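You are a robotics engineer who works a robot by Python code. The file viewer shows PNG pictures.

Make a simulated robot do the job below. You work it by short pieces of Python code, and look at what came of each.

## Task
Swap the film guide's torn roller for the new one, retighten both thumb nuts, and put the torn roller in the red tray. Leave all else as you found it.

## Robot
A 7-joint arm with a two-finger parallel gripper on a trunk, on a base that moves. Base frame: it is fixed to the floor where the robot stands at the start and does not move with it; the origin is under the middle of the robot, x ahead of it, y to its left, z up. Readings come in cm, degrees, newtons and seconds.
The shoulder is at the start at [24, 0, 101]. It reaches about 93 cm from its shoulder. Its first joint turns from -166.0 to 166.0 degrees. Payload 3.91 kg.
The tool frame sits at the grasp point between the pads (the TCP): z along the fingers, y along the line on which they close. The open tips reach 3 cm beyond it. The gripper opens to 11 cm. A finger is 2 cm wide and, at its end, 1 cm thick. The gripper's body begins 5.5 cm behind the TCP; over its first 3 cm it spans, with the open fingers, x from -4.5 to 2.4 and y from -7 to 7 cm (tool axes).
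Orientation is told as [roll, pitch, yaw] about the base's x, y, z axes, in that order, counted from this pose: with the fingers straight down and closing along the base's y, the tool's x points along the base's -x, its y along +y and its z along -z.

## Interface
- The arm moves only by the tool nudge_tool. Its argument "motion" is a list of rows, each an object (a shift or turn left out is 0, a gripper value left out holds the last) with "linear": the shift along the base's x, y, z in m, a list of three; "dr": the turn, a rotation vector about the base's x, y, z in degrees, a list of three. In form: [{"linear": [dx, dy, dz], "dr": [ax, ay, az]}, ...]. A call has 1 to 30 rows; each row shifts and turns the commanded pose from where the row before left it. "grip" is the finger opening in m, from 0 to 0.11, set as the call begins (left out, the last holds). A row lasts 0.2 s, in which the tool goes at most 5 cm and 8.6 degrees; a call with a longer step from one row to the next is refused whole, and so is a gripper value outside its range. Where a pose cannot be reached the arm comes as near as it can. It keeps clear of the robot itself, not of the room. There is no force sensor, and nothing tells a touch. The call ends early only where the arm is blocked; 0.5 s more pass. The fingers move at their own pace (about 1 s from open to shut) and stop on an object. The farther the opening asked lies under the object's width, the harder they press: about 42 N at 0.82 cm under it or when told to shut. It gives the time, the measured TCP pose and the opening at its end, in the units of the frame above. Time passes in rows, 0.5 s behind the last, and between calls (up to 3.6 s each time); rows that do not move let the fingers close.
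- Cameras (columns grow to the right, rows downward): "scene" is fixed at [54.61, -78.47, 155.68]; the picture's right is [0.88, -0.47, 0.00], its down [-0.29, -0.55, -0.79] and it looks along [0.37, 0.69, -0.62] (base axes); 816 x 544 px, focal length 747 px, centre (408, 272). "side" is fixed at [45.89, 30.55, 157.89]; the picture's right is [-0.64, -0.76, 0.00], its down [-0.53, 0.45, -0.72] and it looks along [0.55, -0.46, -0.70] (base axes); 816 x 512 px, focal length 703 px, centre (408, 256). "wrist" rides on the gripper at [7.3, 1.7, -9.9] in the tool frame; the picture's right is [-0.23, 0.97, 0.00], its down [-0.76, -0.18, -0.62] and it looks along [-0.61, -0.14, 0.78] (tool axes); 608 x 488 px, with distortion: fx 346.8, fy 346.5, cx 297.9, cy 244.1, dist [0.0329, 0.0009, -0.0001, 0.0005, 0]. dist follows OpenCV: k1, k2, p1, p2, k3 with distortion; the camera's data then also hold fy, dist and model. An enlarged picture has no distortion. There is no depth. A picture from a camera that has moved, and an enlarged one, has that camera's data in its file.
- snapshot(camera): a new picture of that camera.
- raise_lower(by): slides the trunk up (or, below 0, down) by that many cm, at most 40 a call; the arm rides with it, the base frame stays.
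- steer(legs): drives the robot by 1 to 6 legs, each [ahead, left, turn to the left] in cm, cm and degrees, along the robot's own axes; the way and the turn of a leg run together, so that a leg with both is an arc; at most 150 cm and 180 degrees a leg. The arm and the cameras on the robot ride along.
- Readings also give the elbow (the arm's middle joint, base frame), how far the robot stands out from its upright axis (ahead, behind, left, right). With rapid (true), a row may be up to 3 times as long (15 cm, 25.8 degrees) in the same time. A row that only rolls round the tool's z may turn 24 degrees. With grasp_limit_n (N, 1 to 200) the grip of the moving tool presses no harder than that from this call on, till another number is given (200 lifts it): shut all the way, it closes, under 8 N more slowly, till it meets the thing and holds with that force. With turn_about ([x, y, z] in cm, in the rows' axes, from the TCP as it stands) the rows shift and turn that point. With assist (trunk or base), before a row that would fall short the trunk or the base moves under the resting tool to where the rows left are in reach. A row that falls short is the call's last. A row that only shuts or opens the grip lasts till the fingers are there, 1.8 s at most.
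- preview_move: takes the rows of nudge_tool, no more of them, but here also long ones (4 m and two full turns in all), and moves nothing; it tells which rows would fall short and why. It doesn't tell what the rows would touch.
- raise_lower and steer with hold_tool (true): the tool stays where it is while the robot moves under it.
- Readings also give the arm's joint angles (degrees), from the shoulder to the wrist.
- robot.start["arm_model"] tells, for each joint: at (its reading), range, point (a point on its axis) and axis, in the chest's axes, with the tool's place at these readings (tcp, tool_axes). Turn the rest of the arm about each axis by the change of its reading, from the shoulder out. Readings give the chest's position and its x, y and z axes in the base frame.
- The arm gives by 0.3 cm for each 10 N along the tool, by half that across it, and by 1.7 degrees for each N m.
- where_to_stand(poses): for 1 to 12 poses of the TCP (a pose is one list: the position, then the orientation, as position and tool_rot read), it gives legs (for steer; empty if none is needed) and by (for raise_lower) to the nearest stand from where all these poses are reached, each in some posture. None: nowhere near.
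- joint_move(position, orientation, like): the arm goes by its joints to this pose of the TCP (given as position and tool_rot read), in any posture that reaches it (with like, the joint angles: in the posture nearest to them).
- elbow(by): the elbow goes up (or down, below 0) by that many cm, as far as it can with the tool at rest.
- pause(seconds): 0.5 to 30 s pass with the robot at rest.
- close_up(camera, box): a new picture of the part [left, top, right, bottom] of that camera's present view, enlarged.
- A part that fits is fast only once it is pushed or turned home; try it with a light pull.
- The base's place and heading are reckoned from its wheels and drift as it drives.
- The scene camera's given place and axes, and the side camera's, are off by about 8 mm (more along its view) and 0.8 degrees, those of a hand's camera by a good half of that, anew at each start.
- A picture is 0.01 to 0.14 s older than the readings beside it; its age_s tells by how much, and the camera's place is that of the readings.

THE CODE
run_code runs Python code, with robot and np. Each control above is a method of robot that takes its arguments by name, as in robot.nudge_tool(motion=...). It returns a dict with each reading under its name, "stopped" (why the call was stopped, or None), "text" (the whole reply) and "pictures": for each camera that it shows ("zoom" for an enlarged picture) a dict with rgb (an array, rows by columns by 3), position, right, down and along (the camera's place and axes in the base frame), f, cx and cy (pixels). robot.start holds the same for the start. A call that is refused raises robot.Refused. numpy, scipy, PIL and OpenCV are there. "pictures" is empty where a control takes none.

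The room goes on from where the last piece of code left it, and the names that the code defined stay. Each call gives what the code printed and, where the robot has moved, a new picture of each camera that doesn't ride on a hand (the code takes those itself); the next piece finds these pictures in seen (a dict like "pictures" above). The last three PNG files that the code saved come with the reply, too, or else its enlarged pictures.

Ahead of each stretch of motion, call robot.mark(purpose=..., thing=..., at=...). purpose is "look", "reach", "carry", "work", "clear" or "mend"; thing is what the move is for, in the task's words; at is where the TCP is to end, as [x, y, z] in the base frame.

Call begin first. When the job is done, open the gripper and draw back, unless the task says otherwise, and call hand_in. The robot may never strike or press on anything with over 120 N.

Request:
begin()

```text
The code runs in /workdir/runs/start0.
clock: 0.0
position: [42.73, -28.3, 101.23]
tool_rot: [0.0, 0.0, -0.1]
finger_gap: 11.0
joint angles: [-12.2, 109.4, 64.0, 124.4, 59.0, 98.8, 60.8]
elbow: [57.61, 3.92, 114.74]
trunk travel left (down, up): [-52.5, 15.7]
robot x, y, heading: [-0.03, -0.22, -0.0]
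stands out: [65.0, 34.0, 34.0, 35.3]
chest position: [14.01, -0.01, 100.97]
chest axes: [[1.0, 0.0, 0.0], [0.0, 1.0, 0.0], [0.0, 0.0, 1.0]]
at 0 s; pictures: scene, side
```

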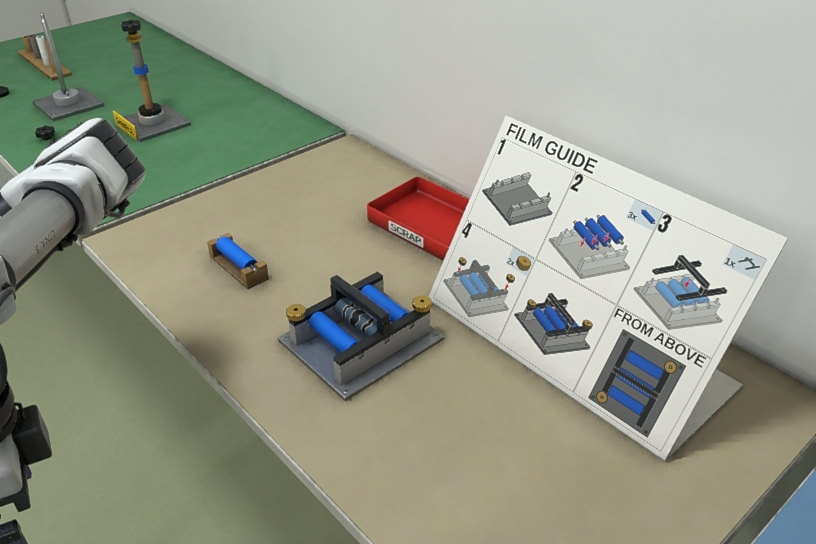

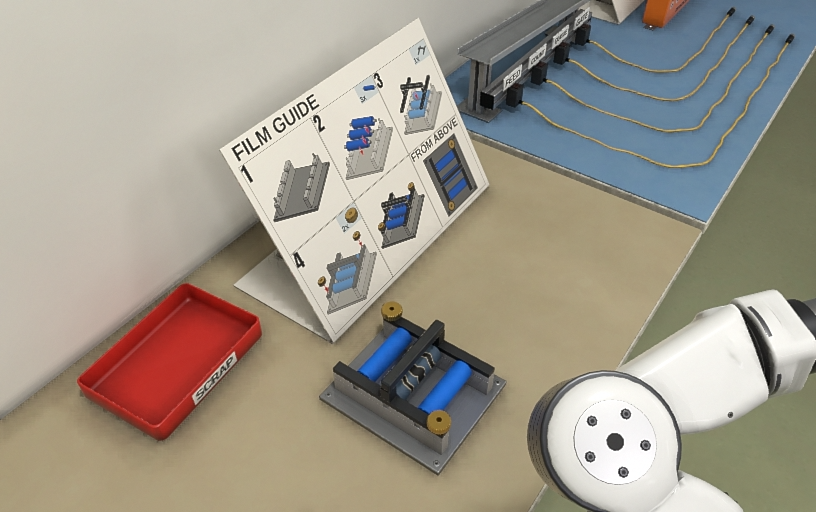

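```python
from PIL import Image
import cv2
print(robot.start.keys())
print(robot.start['arm_model'])
def save(p,name):
    Image.fromarray(p['rgb']).save(name)
r=robot.close_up(camera='scene',box=[430,110,790,470]); print(r['pictures'].keys()); save(r['pictures']['zoom'],'card.png')
r=robot.close_up(camera='scene',box=[270,260,460,400]); zs=r['pictures']['zoom']; save(zs,'guide_scene.png')
r=robot.close_up(camera='side',box=[310,290,520,480]); zd=r['pictures']['zoom']; save(zd,'guide_side.png')
print({k:v for k,v in zs.items() if k!='rgb'}, zs['rgb'].shape)
```

```text
dict_keys(['stopped', 'text', 'clock', 'position', 'tool_rot', 'finger_gap', 'joint angles', 'elbow', 'trunk travel left (down, up)', 'robot x, y, heading', 'stands out', 'chest position', 'chest axes', 'pictures', 'arm_model'])
{'at': [-12.21, 109.43, 63.98, 124.43, 59.05, 98.8, 60.78], 'range': [[-164.0, 164.0], [-66.0, 124.0], [-147.0, 147.0], [2.0, 147.0], [-164.0, 164.0], [-115.0, 115.0], [-172.0, 172.0]], 'point': [[10.0, 0.0, 10.0], [10.0, 0.0, 0.0], [19.95, 2.15, 3.59], [43.35, 3.97, 13.44], [40.57, -7.2, 16.99], [28.77, -28.32, 20.74], [28.77, -28.32, 13.74]], 'axis': [[0.0, 0.0, -1.0], [0.2114, -0.9774, 0.0], [0.9217, 0.1994, 0.3327], [0.385, -0.3656, -0.8474], [-0.4821, -0.8626, 0.1531], [0.8729, -0.4879, 0.0001], [0.0, -0.0002, -1.0]], 'slides': [False, False, False, False, False, False, False], 'tcp': [28.77, -28.32, 0.24], 'tool_axes': [[-1.0, -0.0004, 0.0], [-0.0004, 1.0, -0.0002], [0.0, -0.0002, -1.0]]}
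dict_keys(['zoom'])
{'position': array([ 54.61, -78.47, 155.68]), 'right': array([ 0.8831, -0.4691,  0.    ]), 'down': array([-0.2903, -0.5466, -0.7855]), 'along': array([ 0.3685,  0.6937, -0.6189]), 'f': 2903.8, 'cx': 575.1, 'cy': 46.6, 'age_s': 0.046} (544, 816, 3)
at 0 s; pictures: card.png, guide_scene.png, guide_side.png
```

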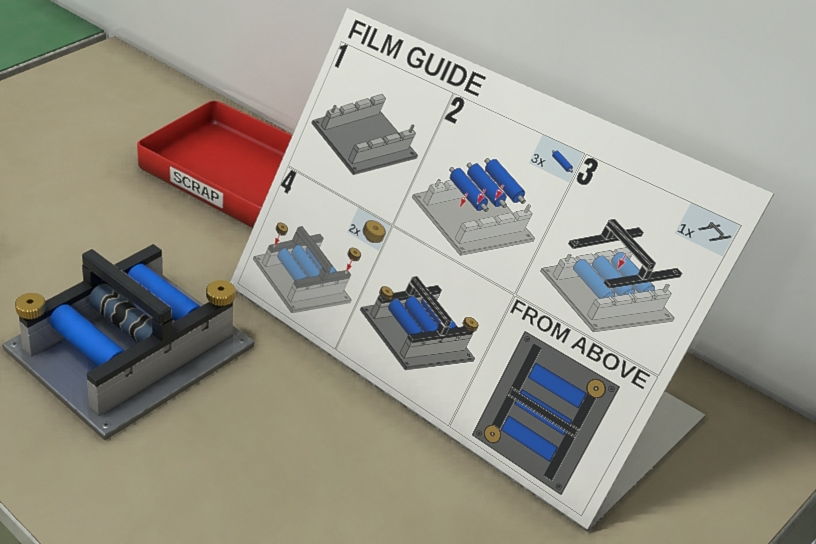

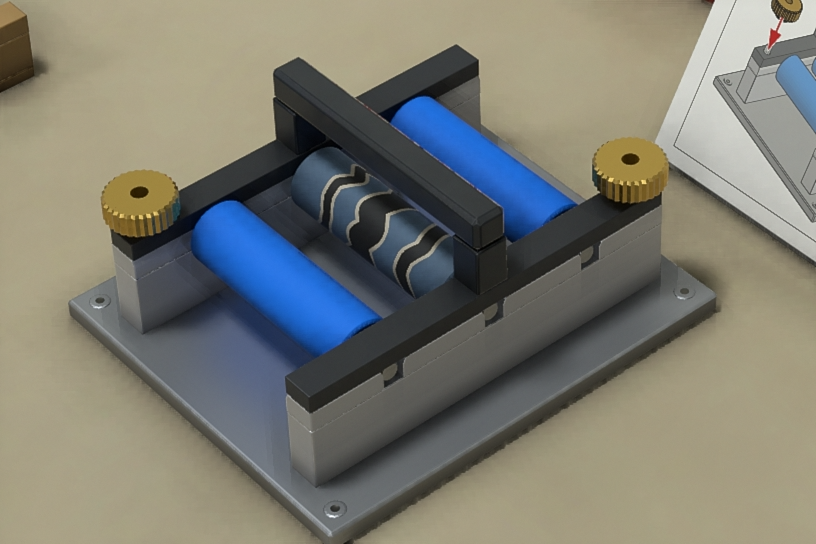

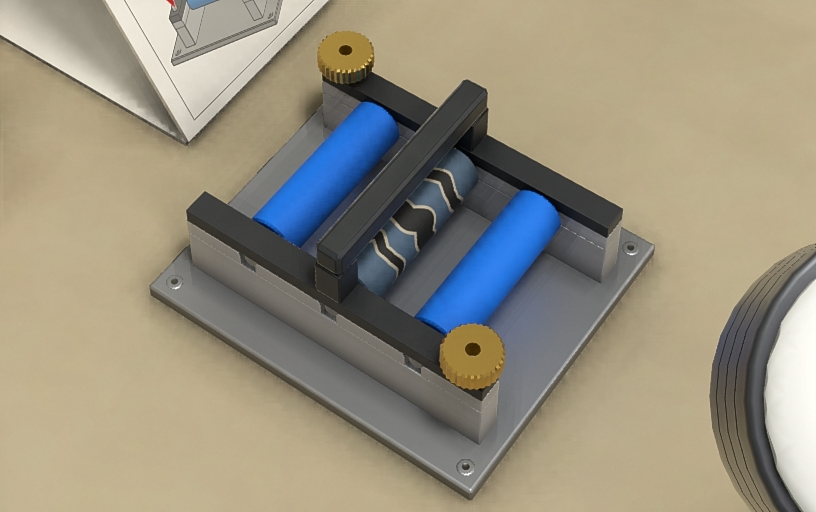

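```python
def cu(cam,box,name):
    r=robot.close_up(camera=cam,box=box); p=r['pictures']['zoom']; save(p,name); return p
c1=cu('scene',[470,150,660,290],'c1.png')
c2=cu('scene',[600,220,770,350],'c2.png')
zn=cu('scene',[180,220,300,300],'c3.png')
```

```text
at 0 s; pictures: c1.png, c2.png, c3.png
```

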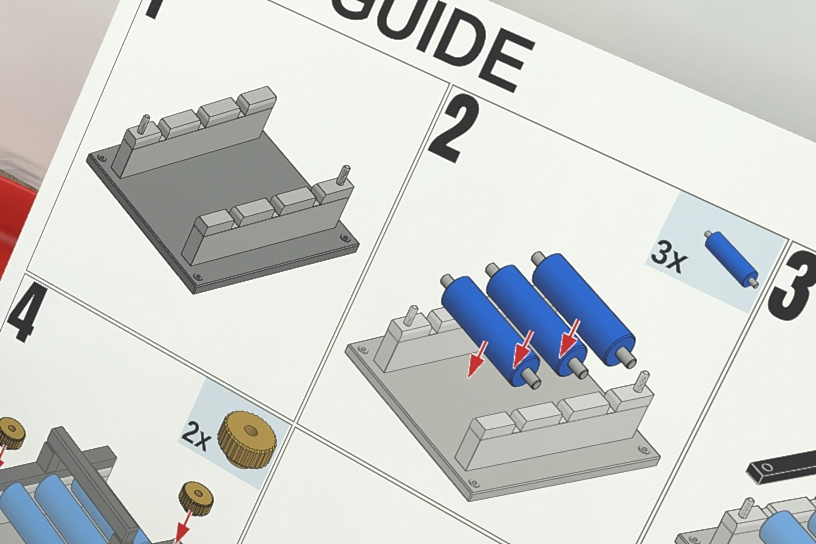

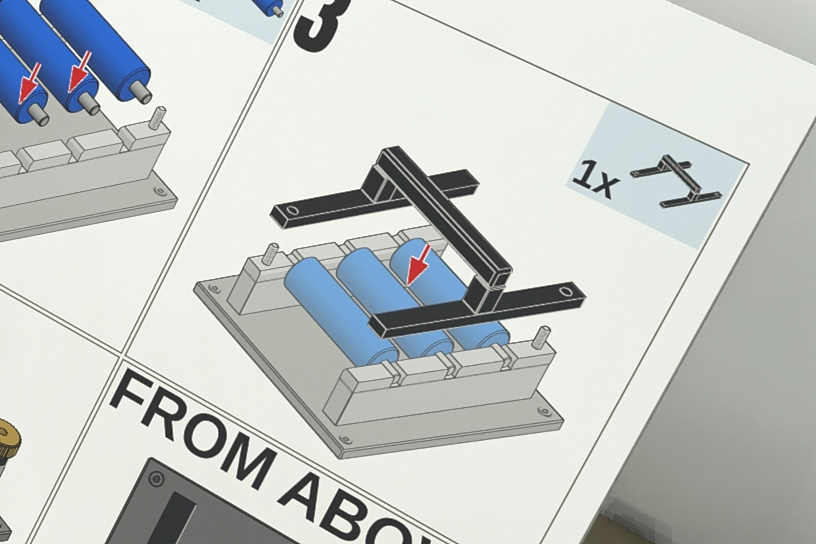

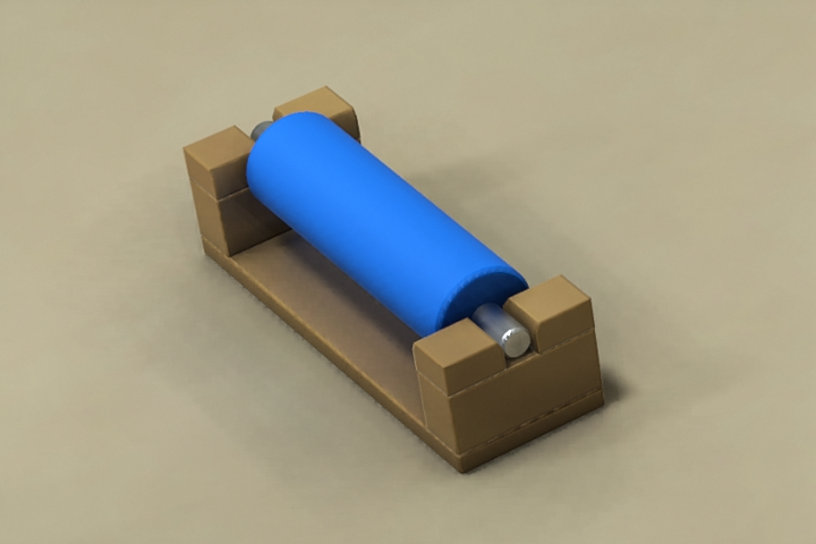

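```python
np.set_printoptions(precision=2,suppress=True,linewidth=150)
def ray(p,uv):
    u,v=uv
    if 'dist' in p and p.get('dist') is not None:
        K=np.array([[p['f'],0,p['cx']],[0,p.get('fy',p['f']),p['cy']],[0,0,1.]])
        x,y=cv2.undistortPoints(np.array([[[u,v]]],float),K,np.array(p['dist'],float))[0,0]
    else:
        x=(u-p['cx'])/p['f']; y=(v-p['cy'])/p['f']
    d=np.array(p['along'])+x*np.array(p['right'])+y*np.array(p['down'])
    return np.array(p['position'],float),d/np.linalg.norm(d)
def tri(*obs):
    A=np.zeros((3,3));b=np.zeros(3);rs=[]
    for p,uv in obs:
        o,d=ray(p,uv);M=np.eye(3)-np.outer(d,d);A+=M;b+=M@o;rs.append((o,M))
    X=np.linalg.solve(A,b)
    return X,np.array([np.linalg.norm(M@(X-o)) for o,M in rs])
def onz(p,uv,z):
    o,d=ray(p,uv);return o+d*(z-o[2])/d[2]
def proj(p,X):
    v=np.array(X,float)-p['position'];x=v@p['right']/(v@p['along']);y=v@p['down']/(v@p['along'])
    if 'dist' in p and p.get('dist') is not None:
        k1,k2,p1,p2,k3=p['dist'];r2=x*x+y*y;k=1+k1*r2+k2*r2*r2+k3*r2**3
        x,y=x*k+2*p1*x*y+p2*(r2+2*x*x),y*k+p1*(r2+2*y*y)+2*p2*x*y
    return np.array([p['cx']+p['f']*x,p['cy']+p.get('fy',p['f'])*y])
pairs={'nutA':((139,192),(473,349)),'nutB':((630,159),(345,50)),'screw1':((100,301),(465,467)),'screw2':((335,509),(631,247)),
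'plate_c1':((70,302),(471,493)),'plate_c2':((332,537),(654,245)),
'bar_end_near_x-y-':((285,377),(622,211)),'bar_end far':((459,44),(188,210)),
'handle y+ x-':((274,69),(337,264)),'handle y+ x+':((299,57),(317,252)),'handle y- x-':((478,220),(487,91)),'handle y- x+':((503,207),(468,80))}
for k,(a,b) in pairs.items():
    print(k,*tri((zs,a),(zd,b)))
S=robot.start['pictures']; print(S.keys())
for k in S: print(k,{a:b for a,b in S[k].items() if a!='rgb'})
```

```text
nutA [78.02 -1.6  87.16] [0.35 0.35]
nutB [94.66 -8.15 87.21] [0.54 0.54]
screw1 [76.5   0.   81.14] [0.35 0.35]
screw2 [ 79.89 -13.94  81.48] [0.41 0.41]
plate_c1 [75.48  0.59 81.01] [0.31 0.31]
plate_c2 [ 79.31 -14.96  81.36] [0.4 0.4]
bar_end_near_x-y- [ 79.22 -12.08  86.58] [0.47 0.47]
bar_end far [93.    2.84 85.44] [0.44 0.44]
handle y+ x- [84.39  0.8  88.74] [0.32 0.32]
handle y+ x+ [85.49  1.05 88.7 ] [0.31 0.31]
handle y- x- [ 87.17 -10.63  89.15] [0.38 0.38]
handle y- x+ [ 88.25 -10.41  89.14] [0.39 0.39]
dict_keys(['scene', 'wrist', 'side'])
scene {'position': array([ 54.61, -78.47, 155.68]), 'right': array([ 0.88, -0.47,  0.  ]), 'down': array([-0.29, -0.55, -0.79]), 'along': array([ 0.37,  0.69, -0.62]), 'f': 747.3, 'cx': 408.0, 'cy': 272.0, 'age_s': 0.046}
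wrist {'position': array([ 35.25, -26.62, 111.17]), 'right': array([ 0.23,  0.97, -0.  ]), 'down': array([ 0.76, -0.18,  0.62]), 'along': array([ 0.61, -0.14, -0.78]), 'f': 346.8, 'cx': 297.9, 'cy': 244.1, 'fy': 346.5, 'dist': array([ 0.03,  0.  , -0.  ,  0.  ,  0.  ]), 'model': 'radial', 'age_s': 0.027}
side {'position': array([ 45.89,  30.55, 157.89]), 'right': array([-0.64, -0.76,  0.  ]), 'down': array([-0.53,  0.45, -0.72]), 'along': array([ 0.55, -0.46, -0.7 ]), 'f': 703.4, 'cx': 408.0, 'cy': 256.0, 'age_s': 0.095}
at 0 s; pictures: none, as the robot has not moved
```

```python
w0=robot.snapshot(camera='wrist')['pictures']['wrist']; save(w0,'w0.png')
print(w0['dist'],w0['position'],w0['right'],w0['down'],w0['along'])
sc=robot.snapshot(camera='scene')['pictures']['scene']; sd=robot.snapshot(camera='side')['pictures']['side']
print('tray rim',tri((sc,(368,206)),(sd,(160,432))),tri((sc,(418,177)),(sd,(79,380))))
for uv in [(160,432),(79,380),(187,284),(260,320)]: print(onz(sd,uv,83.5))
print('card',tri((sc,(432,290)),(sd,(333,342))),tri((sc,(505,116)),(sd,(220,149))),tri((sc,(786,236)),(sd,(418,18))),tri((sc,(667,460)),(sd,(489,186))))
for uv in [(462,473),(604,404),(205,252)]: print('cradle',onz(zn,uv,80.5))
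print('pins',onz(zn,(515,343),83.5),onz(zn,(258,128),83.5))
for uv in [(82,240),(345,133),(370,543)]: print('table',onz(sc,uv,80.5))
```

```text
[ 0.03  0.   -0.    0.    0.  ] [ 35.25 -26.62 111.17] [ 0.23  0.97 -0.  ] [ 0.76 -0.18  0.62] [ 0.61 -0.14 -0.78]
tray rim (array([100.89,  23.57,  82.7 ]), array([0.18, 0.18])) (array([113.83,  28.12,  83.06]), array([0.67, 0.67]))
[100.53  23.64  83.5 ]
[114.33  28.16  83.5 ]
[120.88   9.49  83.5 ]
[108.06   5.    83.5 ]
card (array([99.77, -1.26, 81.63]), array([0.09, 0.09])) (array([114.04,   2.52, 107.03]), array([0.82, 0.82])) (array([124.37, -38.06, 107.66]), array([0.71, 0.71])) (array([110.08, -42.39,  81.18]), array([0.47, 0.47]))
cradle [74.96 13.69 80.5 ]
cradle [78.74 14.58 80.5 ]
cradle [72.12 24.83 80.5 ]
pins [76.73 13.96 83.5 ] [73.99 25.01 83.5 ]
table [54.06 39.93 80.5 ]
table [109.95  54.29  80.5 ]
table [ 72.77 -35.27  80.5 ]
at 0 s; pictures: w0.png
```

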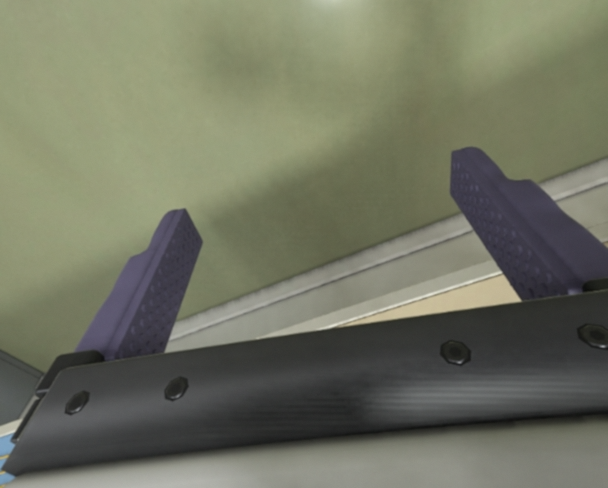

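```python
from scipy.spatial.transform import Rotation as Rot
from scipy.optimize import least_squares
AM=robot.start['arm_model']
def fk(q,chest,axes):
    R=np.eye(3);t=np.zeros(3);pts=[]
    for i in range(7):
        a=np.array(AM['axis'][i],float);a/=np.linalg.norm(a);p=np.array(AM['point'][i],float)
        pts.append(R@p+t)
        Ri=Rot.from_rotvec(a*np.radians(q[i]-AM['at'][i])).as_matrix()
        t=t+R@(p-Ri@p);R=R@Ri
    C=np.array(axes,float).T
    return C@(R@np.array(AM['tcp'])+t)+chest, C@R@np.array(AM['tool_axes']).T, [C@p+chest for p in pts]
print(fk(robot.start['joint angles'],np.array(robot.start['chest position']),robot.start['chest axes'])[:2])
poses=[[78,-1.6,89.3,0,0,14],[94.7,-8.2,89.3,0,0,14],[75.3,19.5,85,0,0,104],[108,16,86,0,0,104],[91,-25,86,0,0,104]]
print(robot.where_to_stand(poses=poses)['text'])
print(robot.preview_move(motion=[{'linear':[0.35,0.27,-0.05],'dr':[0,0,14]}])['text'])
za=cu('scene',[275,295,320,325],'na.png'); zb=cu('scene',[400,288,445,318],'nb.png'); cu('scene',[490,240,545,280],'nc.png');
```

```text
(array([ 42.77, -28.33, 101.2 ]), array([[-1., -0., -0.],
       [-0.,  1.,  0.],
       [ 0.,  0., -1.]]))
legs: [[30.0, 7.5, 0.0]]
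by: -10.0
every row is in reach
at 0 s; pictures: scene, side, na.png, nb.png, nc.png
```

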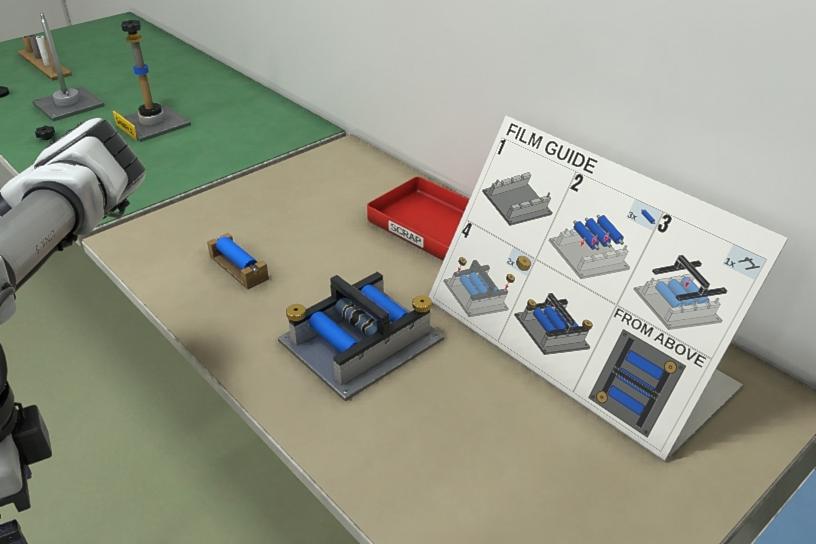

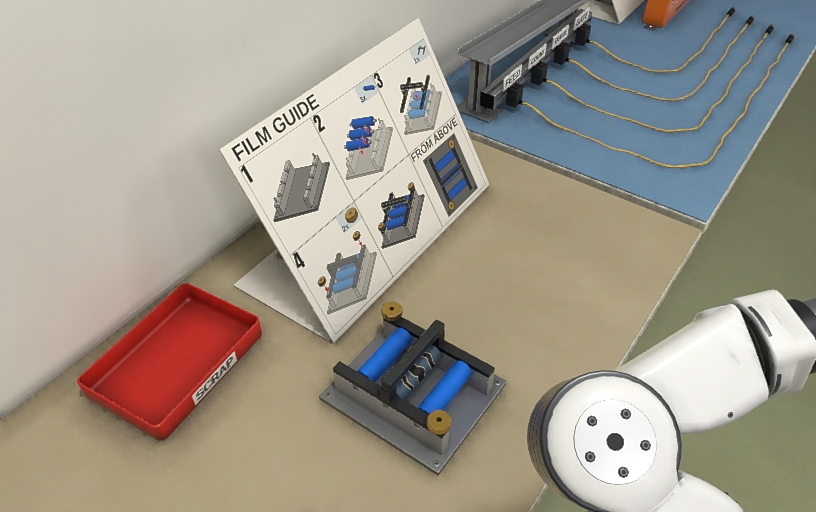

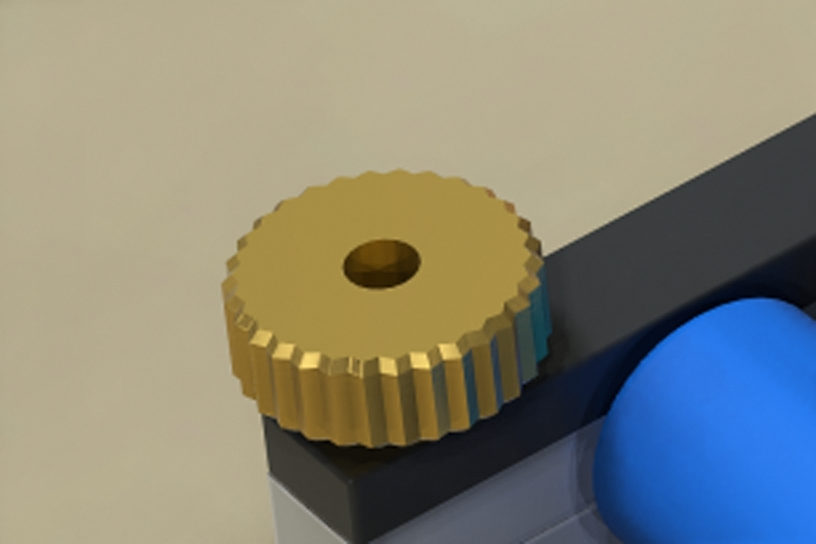

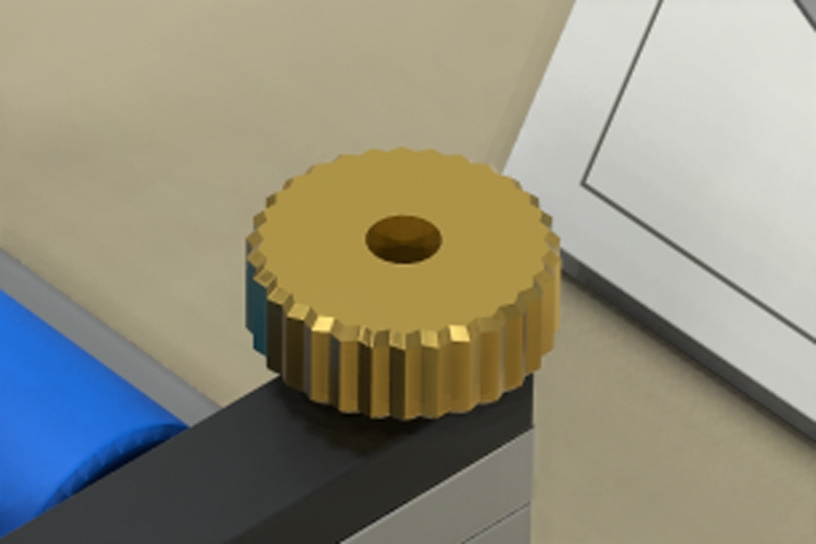

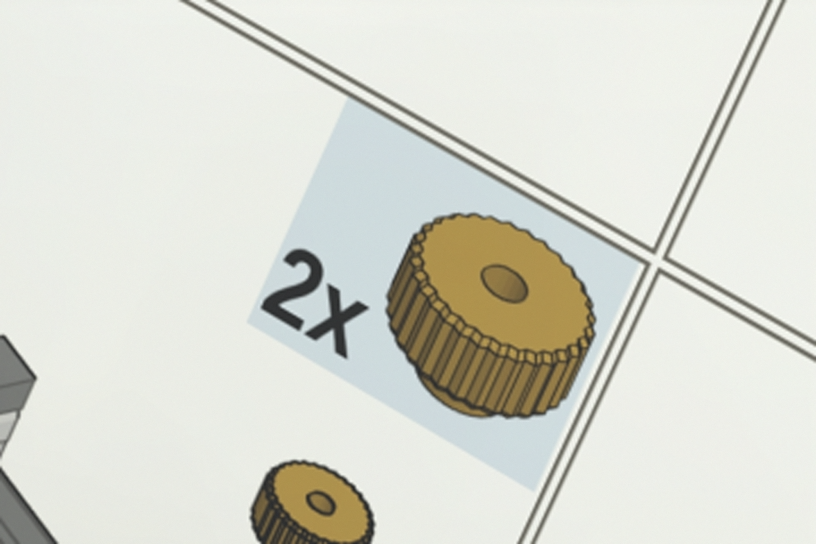

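```python
def Rz(a): return Rot.from_euler('z',a,degrees=True).as_matrix()
R0=np.diag([-1.,1,-1])
lo=np.array(AM['range'])[:,0];hi=np.array(AM['range'])[:,1]
def ik(P,yaw,q0,chest,axes):
    Rt=Rz(yaw)@R0
    def f(q):
        p,R,_=fk(q,chest,axes)
        return np.r_[p-P,Rot.from_matrix(R@Rt.T).as_rotvec()*30,(q-q0)*0.002]
    s=least_squares(f,np.clip(q0,lo+.1,hi-.1),bounds=(lo,hi));return s.x,np.linalg.norm(s.fun[:6]),fk(s.x,chest,axes)[2][3]
q0=np.array(robot.start['joint angles'])
base=np.array([20,2.2,0]);Rb=Rz(14);chest=base+Rb@np.array([14,0,101]);axes=Rb.T
for P in poses:
    for yw in (14,104,-76):
        print(P[:3],yw,*ik(np.array(P[:3]),yw,q0,chest,axes))
for P in poses:
    Pl=Rb.T@(np.array(P[:3])-base)
    d=(Pl-np.array(robot.start['position']))/100
    print(Pl,robot.preview_move(motion=[{'linear':list(d),'dr':[0,0,0]}])['text'])
```

```text
[78, -1.6, 89.3] 14 [-36.13  96.74  77.96 129.53  77.11  94.88  85.34] 0.00047965240642481807 [ 68.8   33.17 105.96]
[78, -1.6, 89.3] 104 [-38.22 109.16  83.45 129.53  71.08  82.78  -1.21] 0.0007893813740312869 [ 66.81  32.63 113.2 ]
[78, -1.6, 89.3] -76 [-30.14  77.32  67.96 129.6   85.95 115.   172.  ] 0.09305115210665606 [70.98 30.32 94.4 ]
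[94.7, -8.2, 89.3] 14 [-15.69  98.67  85.41  93.14  81.07  94.06 101.88] 0.0006732132765836174 [ 75.91  22.55 106.71]
[94.7, -8.2, 89.3] 104 [-15.89 103.48  89.93  93.14  76.54  89.34  12.82] 0.0004936774368407112 [ 75.4   22.39 109.4 ]
[94.7, -8.2, 89.3] -76 [-15.17  91.34  78.54 103.12  90.   101.29 172.  ] 7.3511689415530155 [ 76.39  22.52 102.55]
[75.3, 19.5, 85] 14 [-73.11  92.1   82.71 134.57  83.37  93.71 118.19] 0.0011195338189433292 [ 48.6   43.74 102.77]
[75.3, 19.5, 85] 104 [-73.79  98.62  85.39 134.56  80.63  87.21  29.11] 0.0007553316411023573 [ 48.17  43.4  106.68]
[75.3, 19.5, 85] -76 [-57.33  78.84  73.91 143.52  85.92 115.   172.  ] 11.544524697670662 [57.87 40.56 94.99]
[108, 16, 86] 14 [-24.01  95.68  90.11  61.69  84.94  92.6  142.21] 0.00184710995237306 [ 73.69  27.29 104.56]
[108, 16, 86] 104 [-23.99  96.8   92.    61.68  83.07  91.48  52.34] 0.0009313091856462712 [ 73.65  27.24 105.15]
[108, 16, 86] -76 [-26.09 124.   127.2  105.43  96.45  42.33 172.  ] 19.474279189269225 [ 68.85  25.84 119.37]
[91, -25, 86] 14 [ 6.5  96.91 89.59 83.87 83.17 91.15 89.53] 0.000829030820202096 [ 79.18   9.17 105.36]
[91, -25, 86] 104 [ 6.56 99.81 92.83 83.87 79.94 88.28 -0.04] 0.0007036467059290062 [ 78.95   9.1  106.97]
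[91, -25, 86] -76 [  5.8   91.89  84.05  88.55  89.99  95.68 172.  ] 2.6670282954209847 [ 79.39   9.66 102.56]
[ 55.36 -17.72  89.3 ] every row is in reach
[ 69.97 -28.16  89.3 ] every row is in reach
[57.84  3.41 85.  ] every row is in reach
[88.72 -7.9  86.  ] every row is in reach
[ 62.31 -43.57  86.  ] every row is in reach
at 0 s; pictures: scene, side
```

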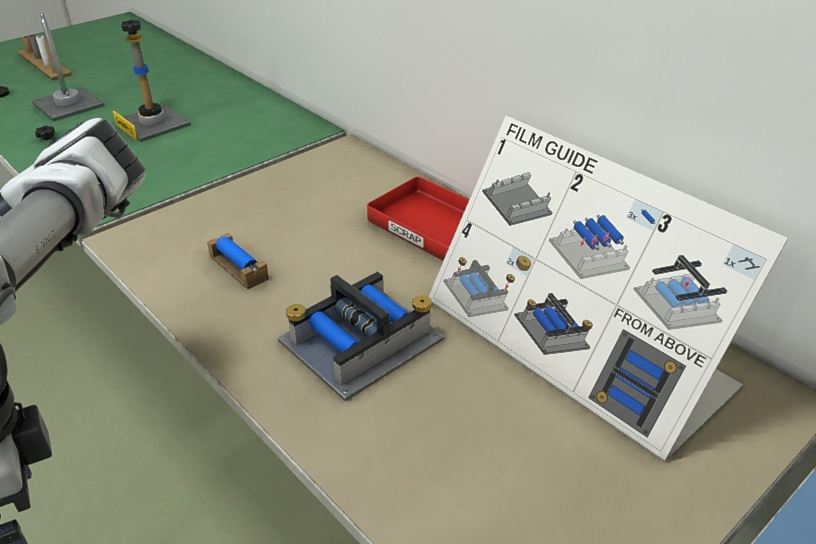

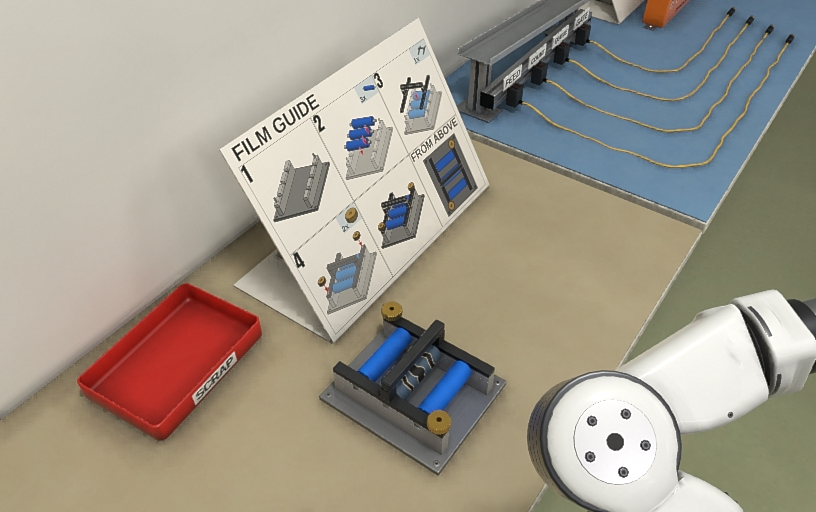

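```python
def cuq(cam,box):
    return robot.close_up(camera=cam,box=box)['pictures']['zoom']
REF={}
BOX={'sA':('scene',[262,290,352,350]),'sB':('scene',[372,280,462,340]),'sG':('scene',[270,260,460,400]),'dA':('side',[400,390,496,450]),'dB':('side',[350,285,446,345]),'dG':('side',[310,290,520,480]),'sN':('scene',[180,220,300,300]),'sM':('scene',[300,265,420,345])}
for k,(c,b) in BOX.items(): REF[k]=cuq(c,b)
robot.mark(purpose='reach',thing='film guide',at=[69,-20,101.2])
r=robot.steer(legs=[[20,0,14]]); print(r['text'])
save(robot.snapshot(camera='wrist')['pictures']['wrist'],'w.png')
```

```text
clock: 1.9
position: [68.12, -14.58, 101.21]
tool_rot: [-0.1, 0.0, 14.1]
finger_gap: 11.0
joint angles: [-12.2, 109.4, 64.0, 124.4, 59.0, 98.8, 60.8]
elbow: [74.21, 20.34, 114.52]
trunk travel left (down, up): [-52.5, 15.7]
robot x, y, heading: [19.84, 2.32, 13.8]
stands out: [65.1, 34.0, 34.0, 35.3]
chest position: [33.41, 6.0, 101.07]
chest axes: [[0.97, 0.2429, -0.0004], [-0.2429, 0.97, 0.0], [0.0004, 0.0001, 1.0]]
at 2 s; pictures: scene, side, w.png
```

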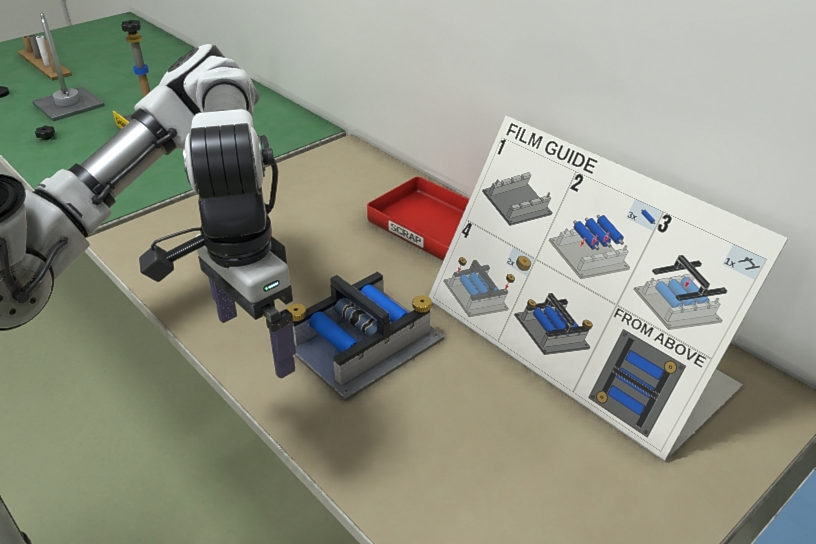

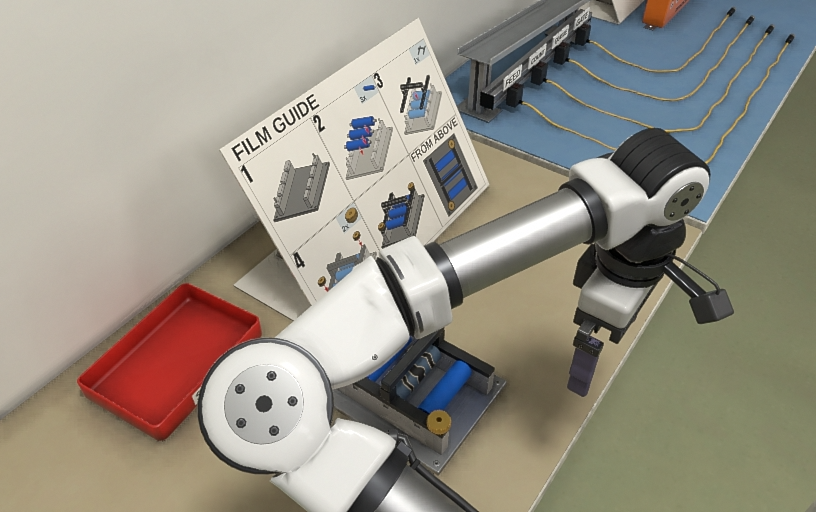

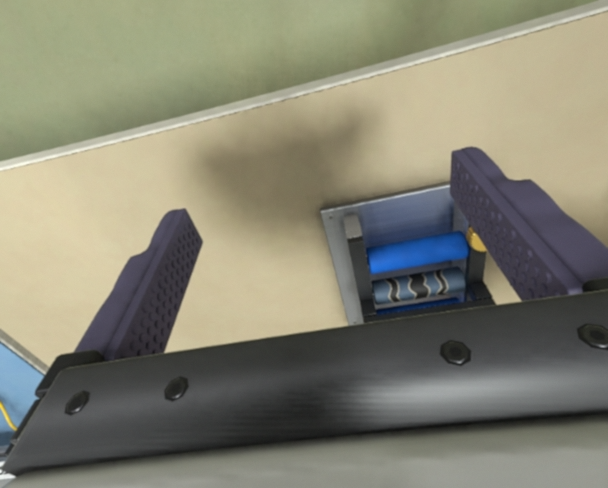

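```python
import math
def Rof(rot): return Rot.from_euler('xyz',rot,degrees=True).as_matrix()@R0
ST={'r':r}
CMD={'p':np.array(r['position'],float),'yaw':14.05}
LOG=[];VIEWS=[]
def brief(r):
    print('t',r['clock'],'pos',r['position'],'rot',r['tool_rot'],'gap',r['finger_gap'],'q',r['joint angles'],'| cmd',CMD['p'],round(CMD['yaw'],1),'stopped',r['stopped'])
def send(pts,grip=None,lim=None,quiet=False,**kw):
    """pts: list of absolute (x,y,z,yaw) per row"""
    rows=[];p=CMD['p'].copy();y=CMD['yaw']
    for q in pts:
        rows.append({'linear':[float(v) for v in (np.array(q[:3])-p)/100],'dr':[0,0,float(q[3]-y)]});p=np.array(q[:3],float);y=float(q[3])
    if grip is not None: kw['grip']=grip/100
    if lim is not None: kw['grasp_limit_n']=lim
    r=robot.nudge_tool(motion=rows,**kw)
    CMD['p']=p;CMD['yaw']=y;ST['r']=r;LOG.append((p.copy(),y,r['position'],r['tool_rot'],r['finger_gap'],r['joint angles']))
    if not quiet or r['stopped']: brief(r)
    if r['stopped']: print(r['text'])
    return r
def path(way,v=3.5,w=8.0,blend=2):
    """polyline through waypoints (x,y,z,yaw[,v]) with eased ends and rounded corners"""
    cur=np.r_[CMD['p'],CMD['yaw']];T=[0];W=[cur]
    for q in way:
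        vv=q[4] if len(q)>4 else v;q=np.array(q[:4],float)
        T.append(T[-1]+max(np.linalg.norm(q[:3]-W[-1][:3])/vv,abs(q[3]-W[-1][3])/w,1e-3));W.append(q)
    W=np.array(W);n=max(1,math.ceil(T[-1]-1e-6));ts=np.linspace(0,T[-1],n+1)
    P=np.array([np.interp(ts,T,W[:,k]) for k in range(4)]).T
    if blend>1 and n>1:
        Pp=np.vstack([P[:1].repeat(blend-1,0),P,P[-1:].repeat(blend-1,0)])
        P=np.array([Pp[i:i+blend].mean(0) for i in range(len(Pp)-blend+1)])
    return [tuple(x) for x in P[1:]]
def go(way,grip=None,lim=None,v=3.5,w=8.0,blend=2,**kw):
    pts=path(way,v,w,blend)
    while pts:
        r=send(pts[:30],grip,lim,**kw);pts=pts[30:];grip=None;lim=None
        if r['stopped']: break
    return r
def wv(name=None,box=None):
    rr=robot.snapshot(camera='wrist') if box is None else robot.close_up(camera='wrist',box=[int(b) for b in box])
    p=rr['pictures']['wrist' if box is None else 'zoom']
    p['tcp']=np.array(ST['r']['position'],float);p['rot']=np.array(ST['r']['tool_rot'],float);p['gap']=ST['r']['finger_gap']
    VIEWS.append(p)
    if name: save(p,name)
    return p
V0=wv('v0.png',[310,170,510,330])
robot.mark(purpose='reach',thing='near thumb nut',at=[78,-1.6,93.5])
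r=go([(78,-1.6,98,-20)],grip=4.2)
V1f=wv('v1f.png')
```

```text
t 3.5 pos [78.14, -1.46, 97.96] rot [0.0, 0.2, -20.1] gap 4.25 q [-35.6, 105.2, 68.5, 123.1, 65.1, 98.9, 121.9] | cmd [78.  -1.6 98. ] -20.0 stopped None
at 3 s; pictures: scene, side, v0.png, v1f.png
```

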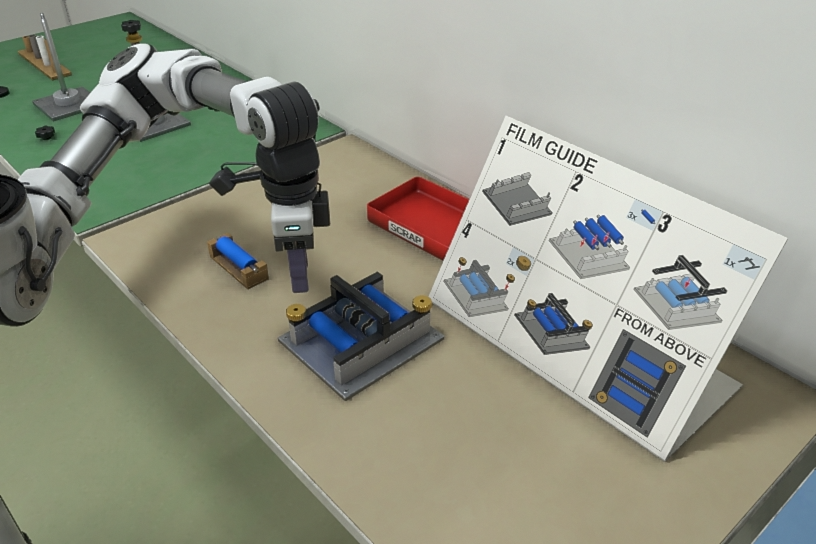

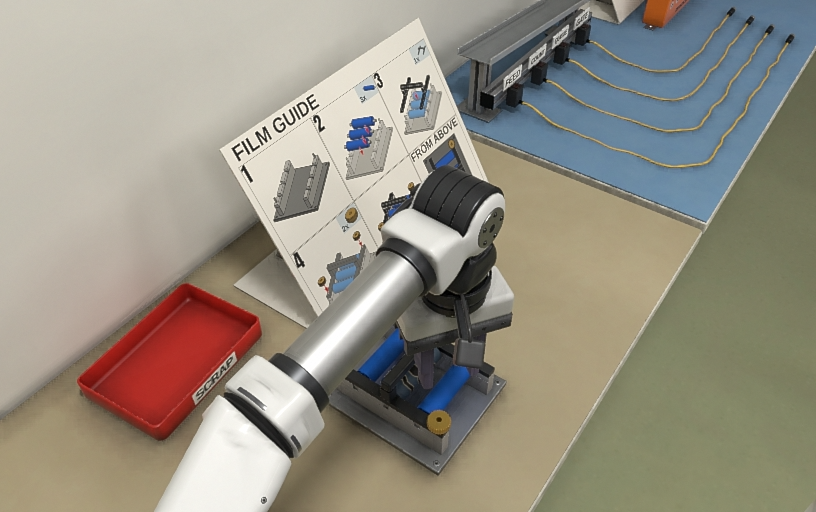

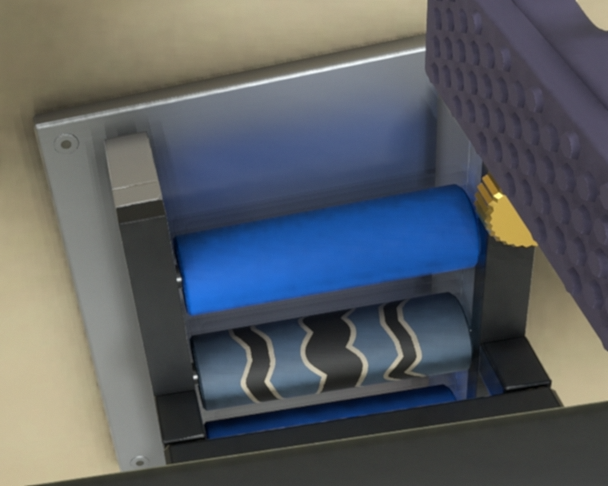

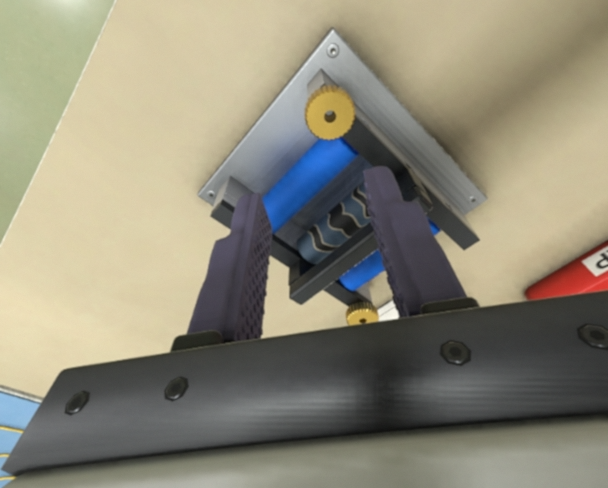

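```python
V1a=wv('v1a.png',[270,20,420,140])
V1b=wv('v1b.png',[180,110,500,366])
s1=cu('scene',[262,240,382,320],'s1.png')
for p in (V0,V1f,V1a): print({k:(np.round(v,4).tolist() if not isinstance(v,str) else v) for k,v in p.items() if k!='rgb'})
```

```text
{'position': [60.45, -14.62, 111.16], 'right': [-0.0178, 0.9999, 0.0001], 'down': [0.7815, 0.0138, 0.6238], 'along': [0.6237, 0.0112, -0.7816], 'f': 1055.3, 'cx': -33.1, 'cy': 225.2, 'age_s': 0.041, 'tcp': [68.12, -14.58, 101.21], 'rot': [-0.1, 0.0, 14.1], 'gap': 11.0}
{'position': [71.86, 2.73, 107.97], 'right': [0.548, 0.8365, -0.0016], 'down': [0.6561, -0.4287, 0.621], 'along': [0.5188, -0.3413, -0.7837], 'f': 346.8, 'cx': 297.9, 'cy': 244.1, 'fy': 346.5, 'dist': [0.0329, 0.0009, -0.0001, 0.0005, 0.0], 'model': 'radial', 'age_s': 0.049, 'tcp': [78.14, -1.46, 97.96], 'rot': [0.0, 0.2, -20.1], 'gap': 4.25}
{'position': [71.86, 2.73, 107.97], 'right': [0.548, 0.8365, -0.0016], 'down': [0.6561, -0.4287, 0.621], 'along': [0.5188, -0.3413, -0.7837], 'f': 1415.5, 'cx': 113.4, 'cy': 905.7, 'age_s': 0.049, 'tcp': [78.14, -1.46, 97.96], 'rot': [0.0, 0.2, -20.1], 'gap': 4.25}
at 3 s; pictures: v1a.png, v1b.png, s1.png
```

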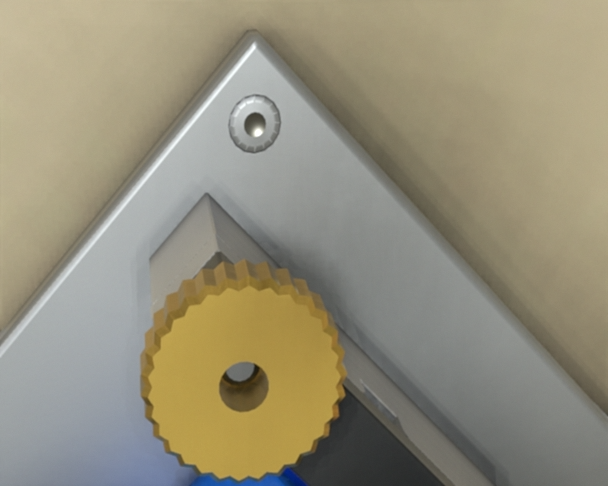

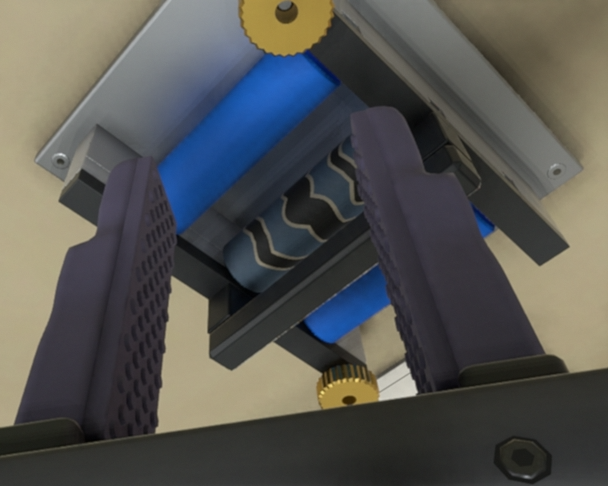

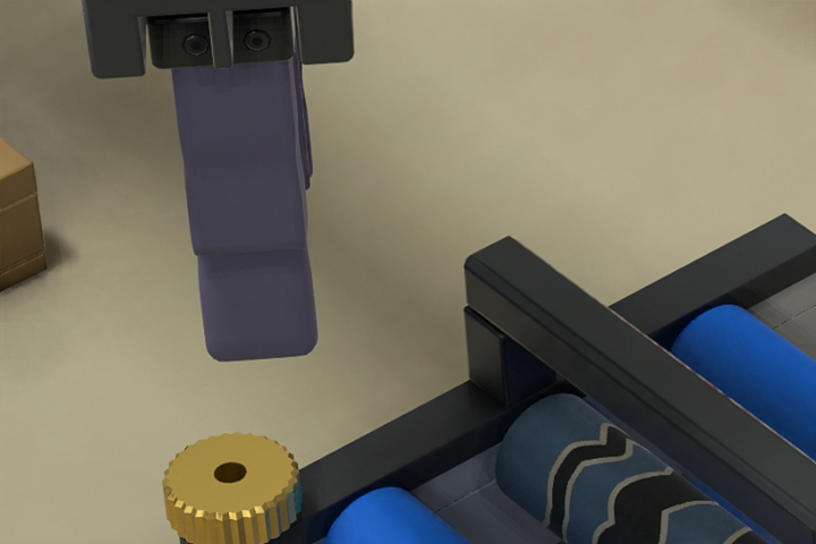

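```python
for z in (86.8,87.2,87.6): print(z,onz(V1a,(244,386),z),onz(V1b,(349,400),z))
print('screw2',tri((V0,(66,144)),(V1b,(60,160))))
for z in (80.8,81.2,81.6): print(z,onz(V1a,(255,124),z),onz(V1b,(60,160),z),onz(V1b,(557,170),z),onz(V0,(66,144),z),onz(V0,(140,462),z))
def toolpt(p,xyz): return p['tcp']+Rof(p['rot'])@np.array(xyz,float)
for sx in (1,-1):
  for y in (-3.125,-2.125,2.125,3.125):
    X=toolpt(V1b,[sx,y,3]); print(sx,y,proj(V1b,X),proj(s1,X))
```

```text
86.8 [78.73  0.5  86.8 ] [96.89 -6.41 86.8 ]
87.2 [78.6   0.54 87.2 ] [96.41 -6.23 87.2 ]
87.6 [78.47  0.58 87.6 ] [95.94 -6.06 87.6 ]
screw2 (array([ 79.89, -11.16,  82.89]), array([0.27, 0.27]))
80.8 [76.95  2.23 80.8 ] [ 80.83 -12.52  80.8 ] [94.18  6.9  80.8 ] [ 81.01 -10.81  80.8 ] [98.12 -6.18 80.8 ]
81.2 [76.88  2.23 81.2 ] [ 80.7  -12.29  81.2 ] [93.85  6.84 81.2 ] [ 80.74 -10.86  81.2 ] [97.63 -6.29 81.2 ]
81.6 [76.8   2.24 81.6 ] [ 80.57 -12.07  81.6 ] [93.52  6.78 81.6 ] [ 80.47 -10.91  81.6 ] [97.13 -6.4  81.6 ]
1 -3.125 [ 76.43 147.56] [159.96 257.88]
1 -2.125 [119.19 138.48] [159.46 225.74]
1 2.125 [310.63  97.8 ] [157.45  94.66]
1 3.125 [358.1   87.72] [156.99  65.05]
-1 -3.125 [106.66 218.95] [265.25 249.22]
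-1 -2.125 [146.4  211.21] [263.92 217.22]
-1 2.125 [323.62 176.69] [258.5  86.7]
-1 3.125 [367.38 168.16] [257.28  57.22]
at 3 s; pictures: none, as the robot has not moved
```

```python
F1=wv('f1.png',[215,180,295,244])
F2=wv('f2.png',[345,150,425,214])
d1=cu('side',[385,330,481,400],'d1.png')
```

```text
at 3 s; pictures: f1.png, f2.png, d1.png
```

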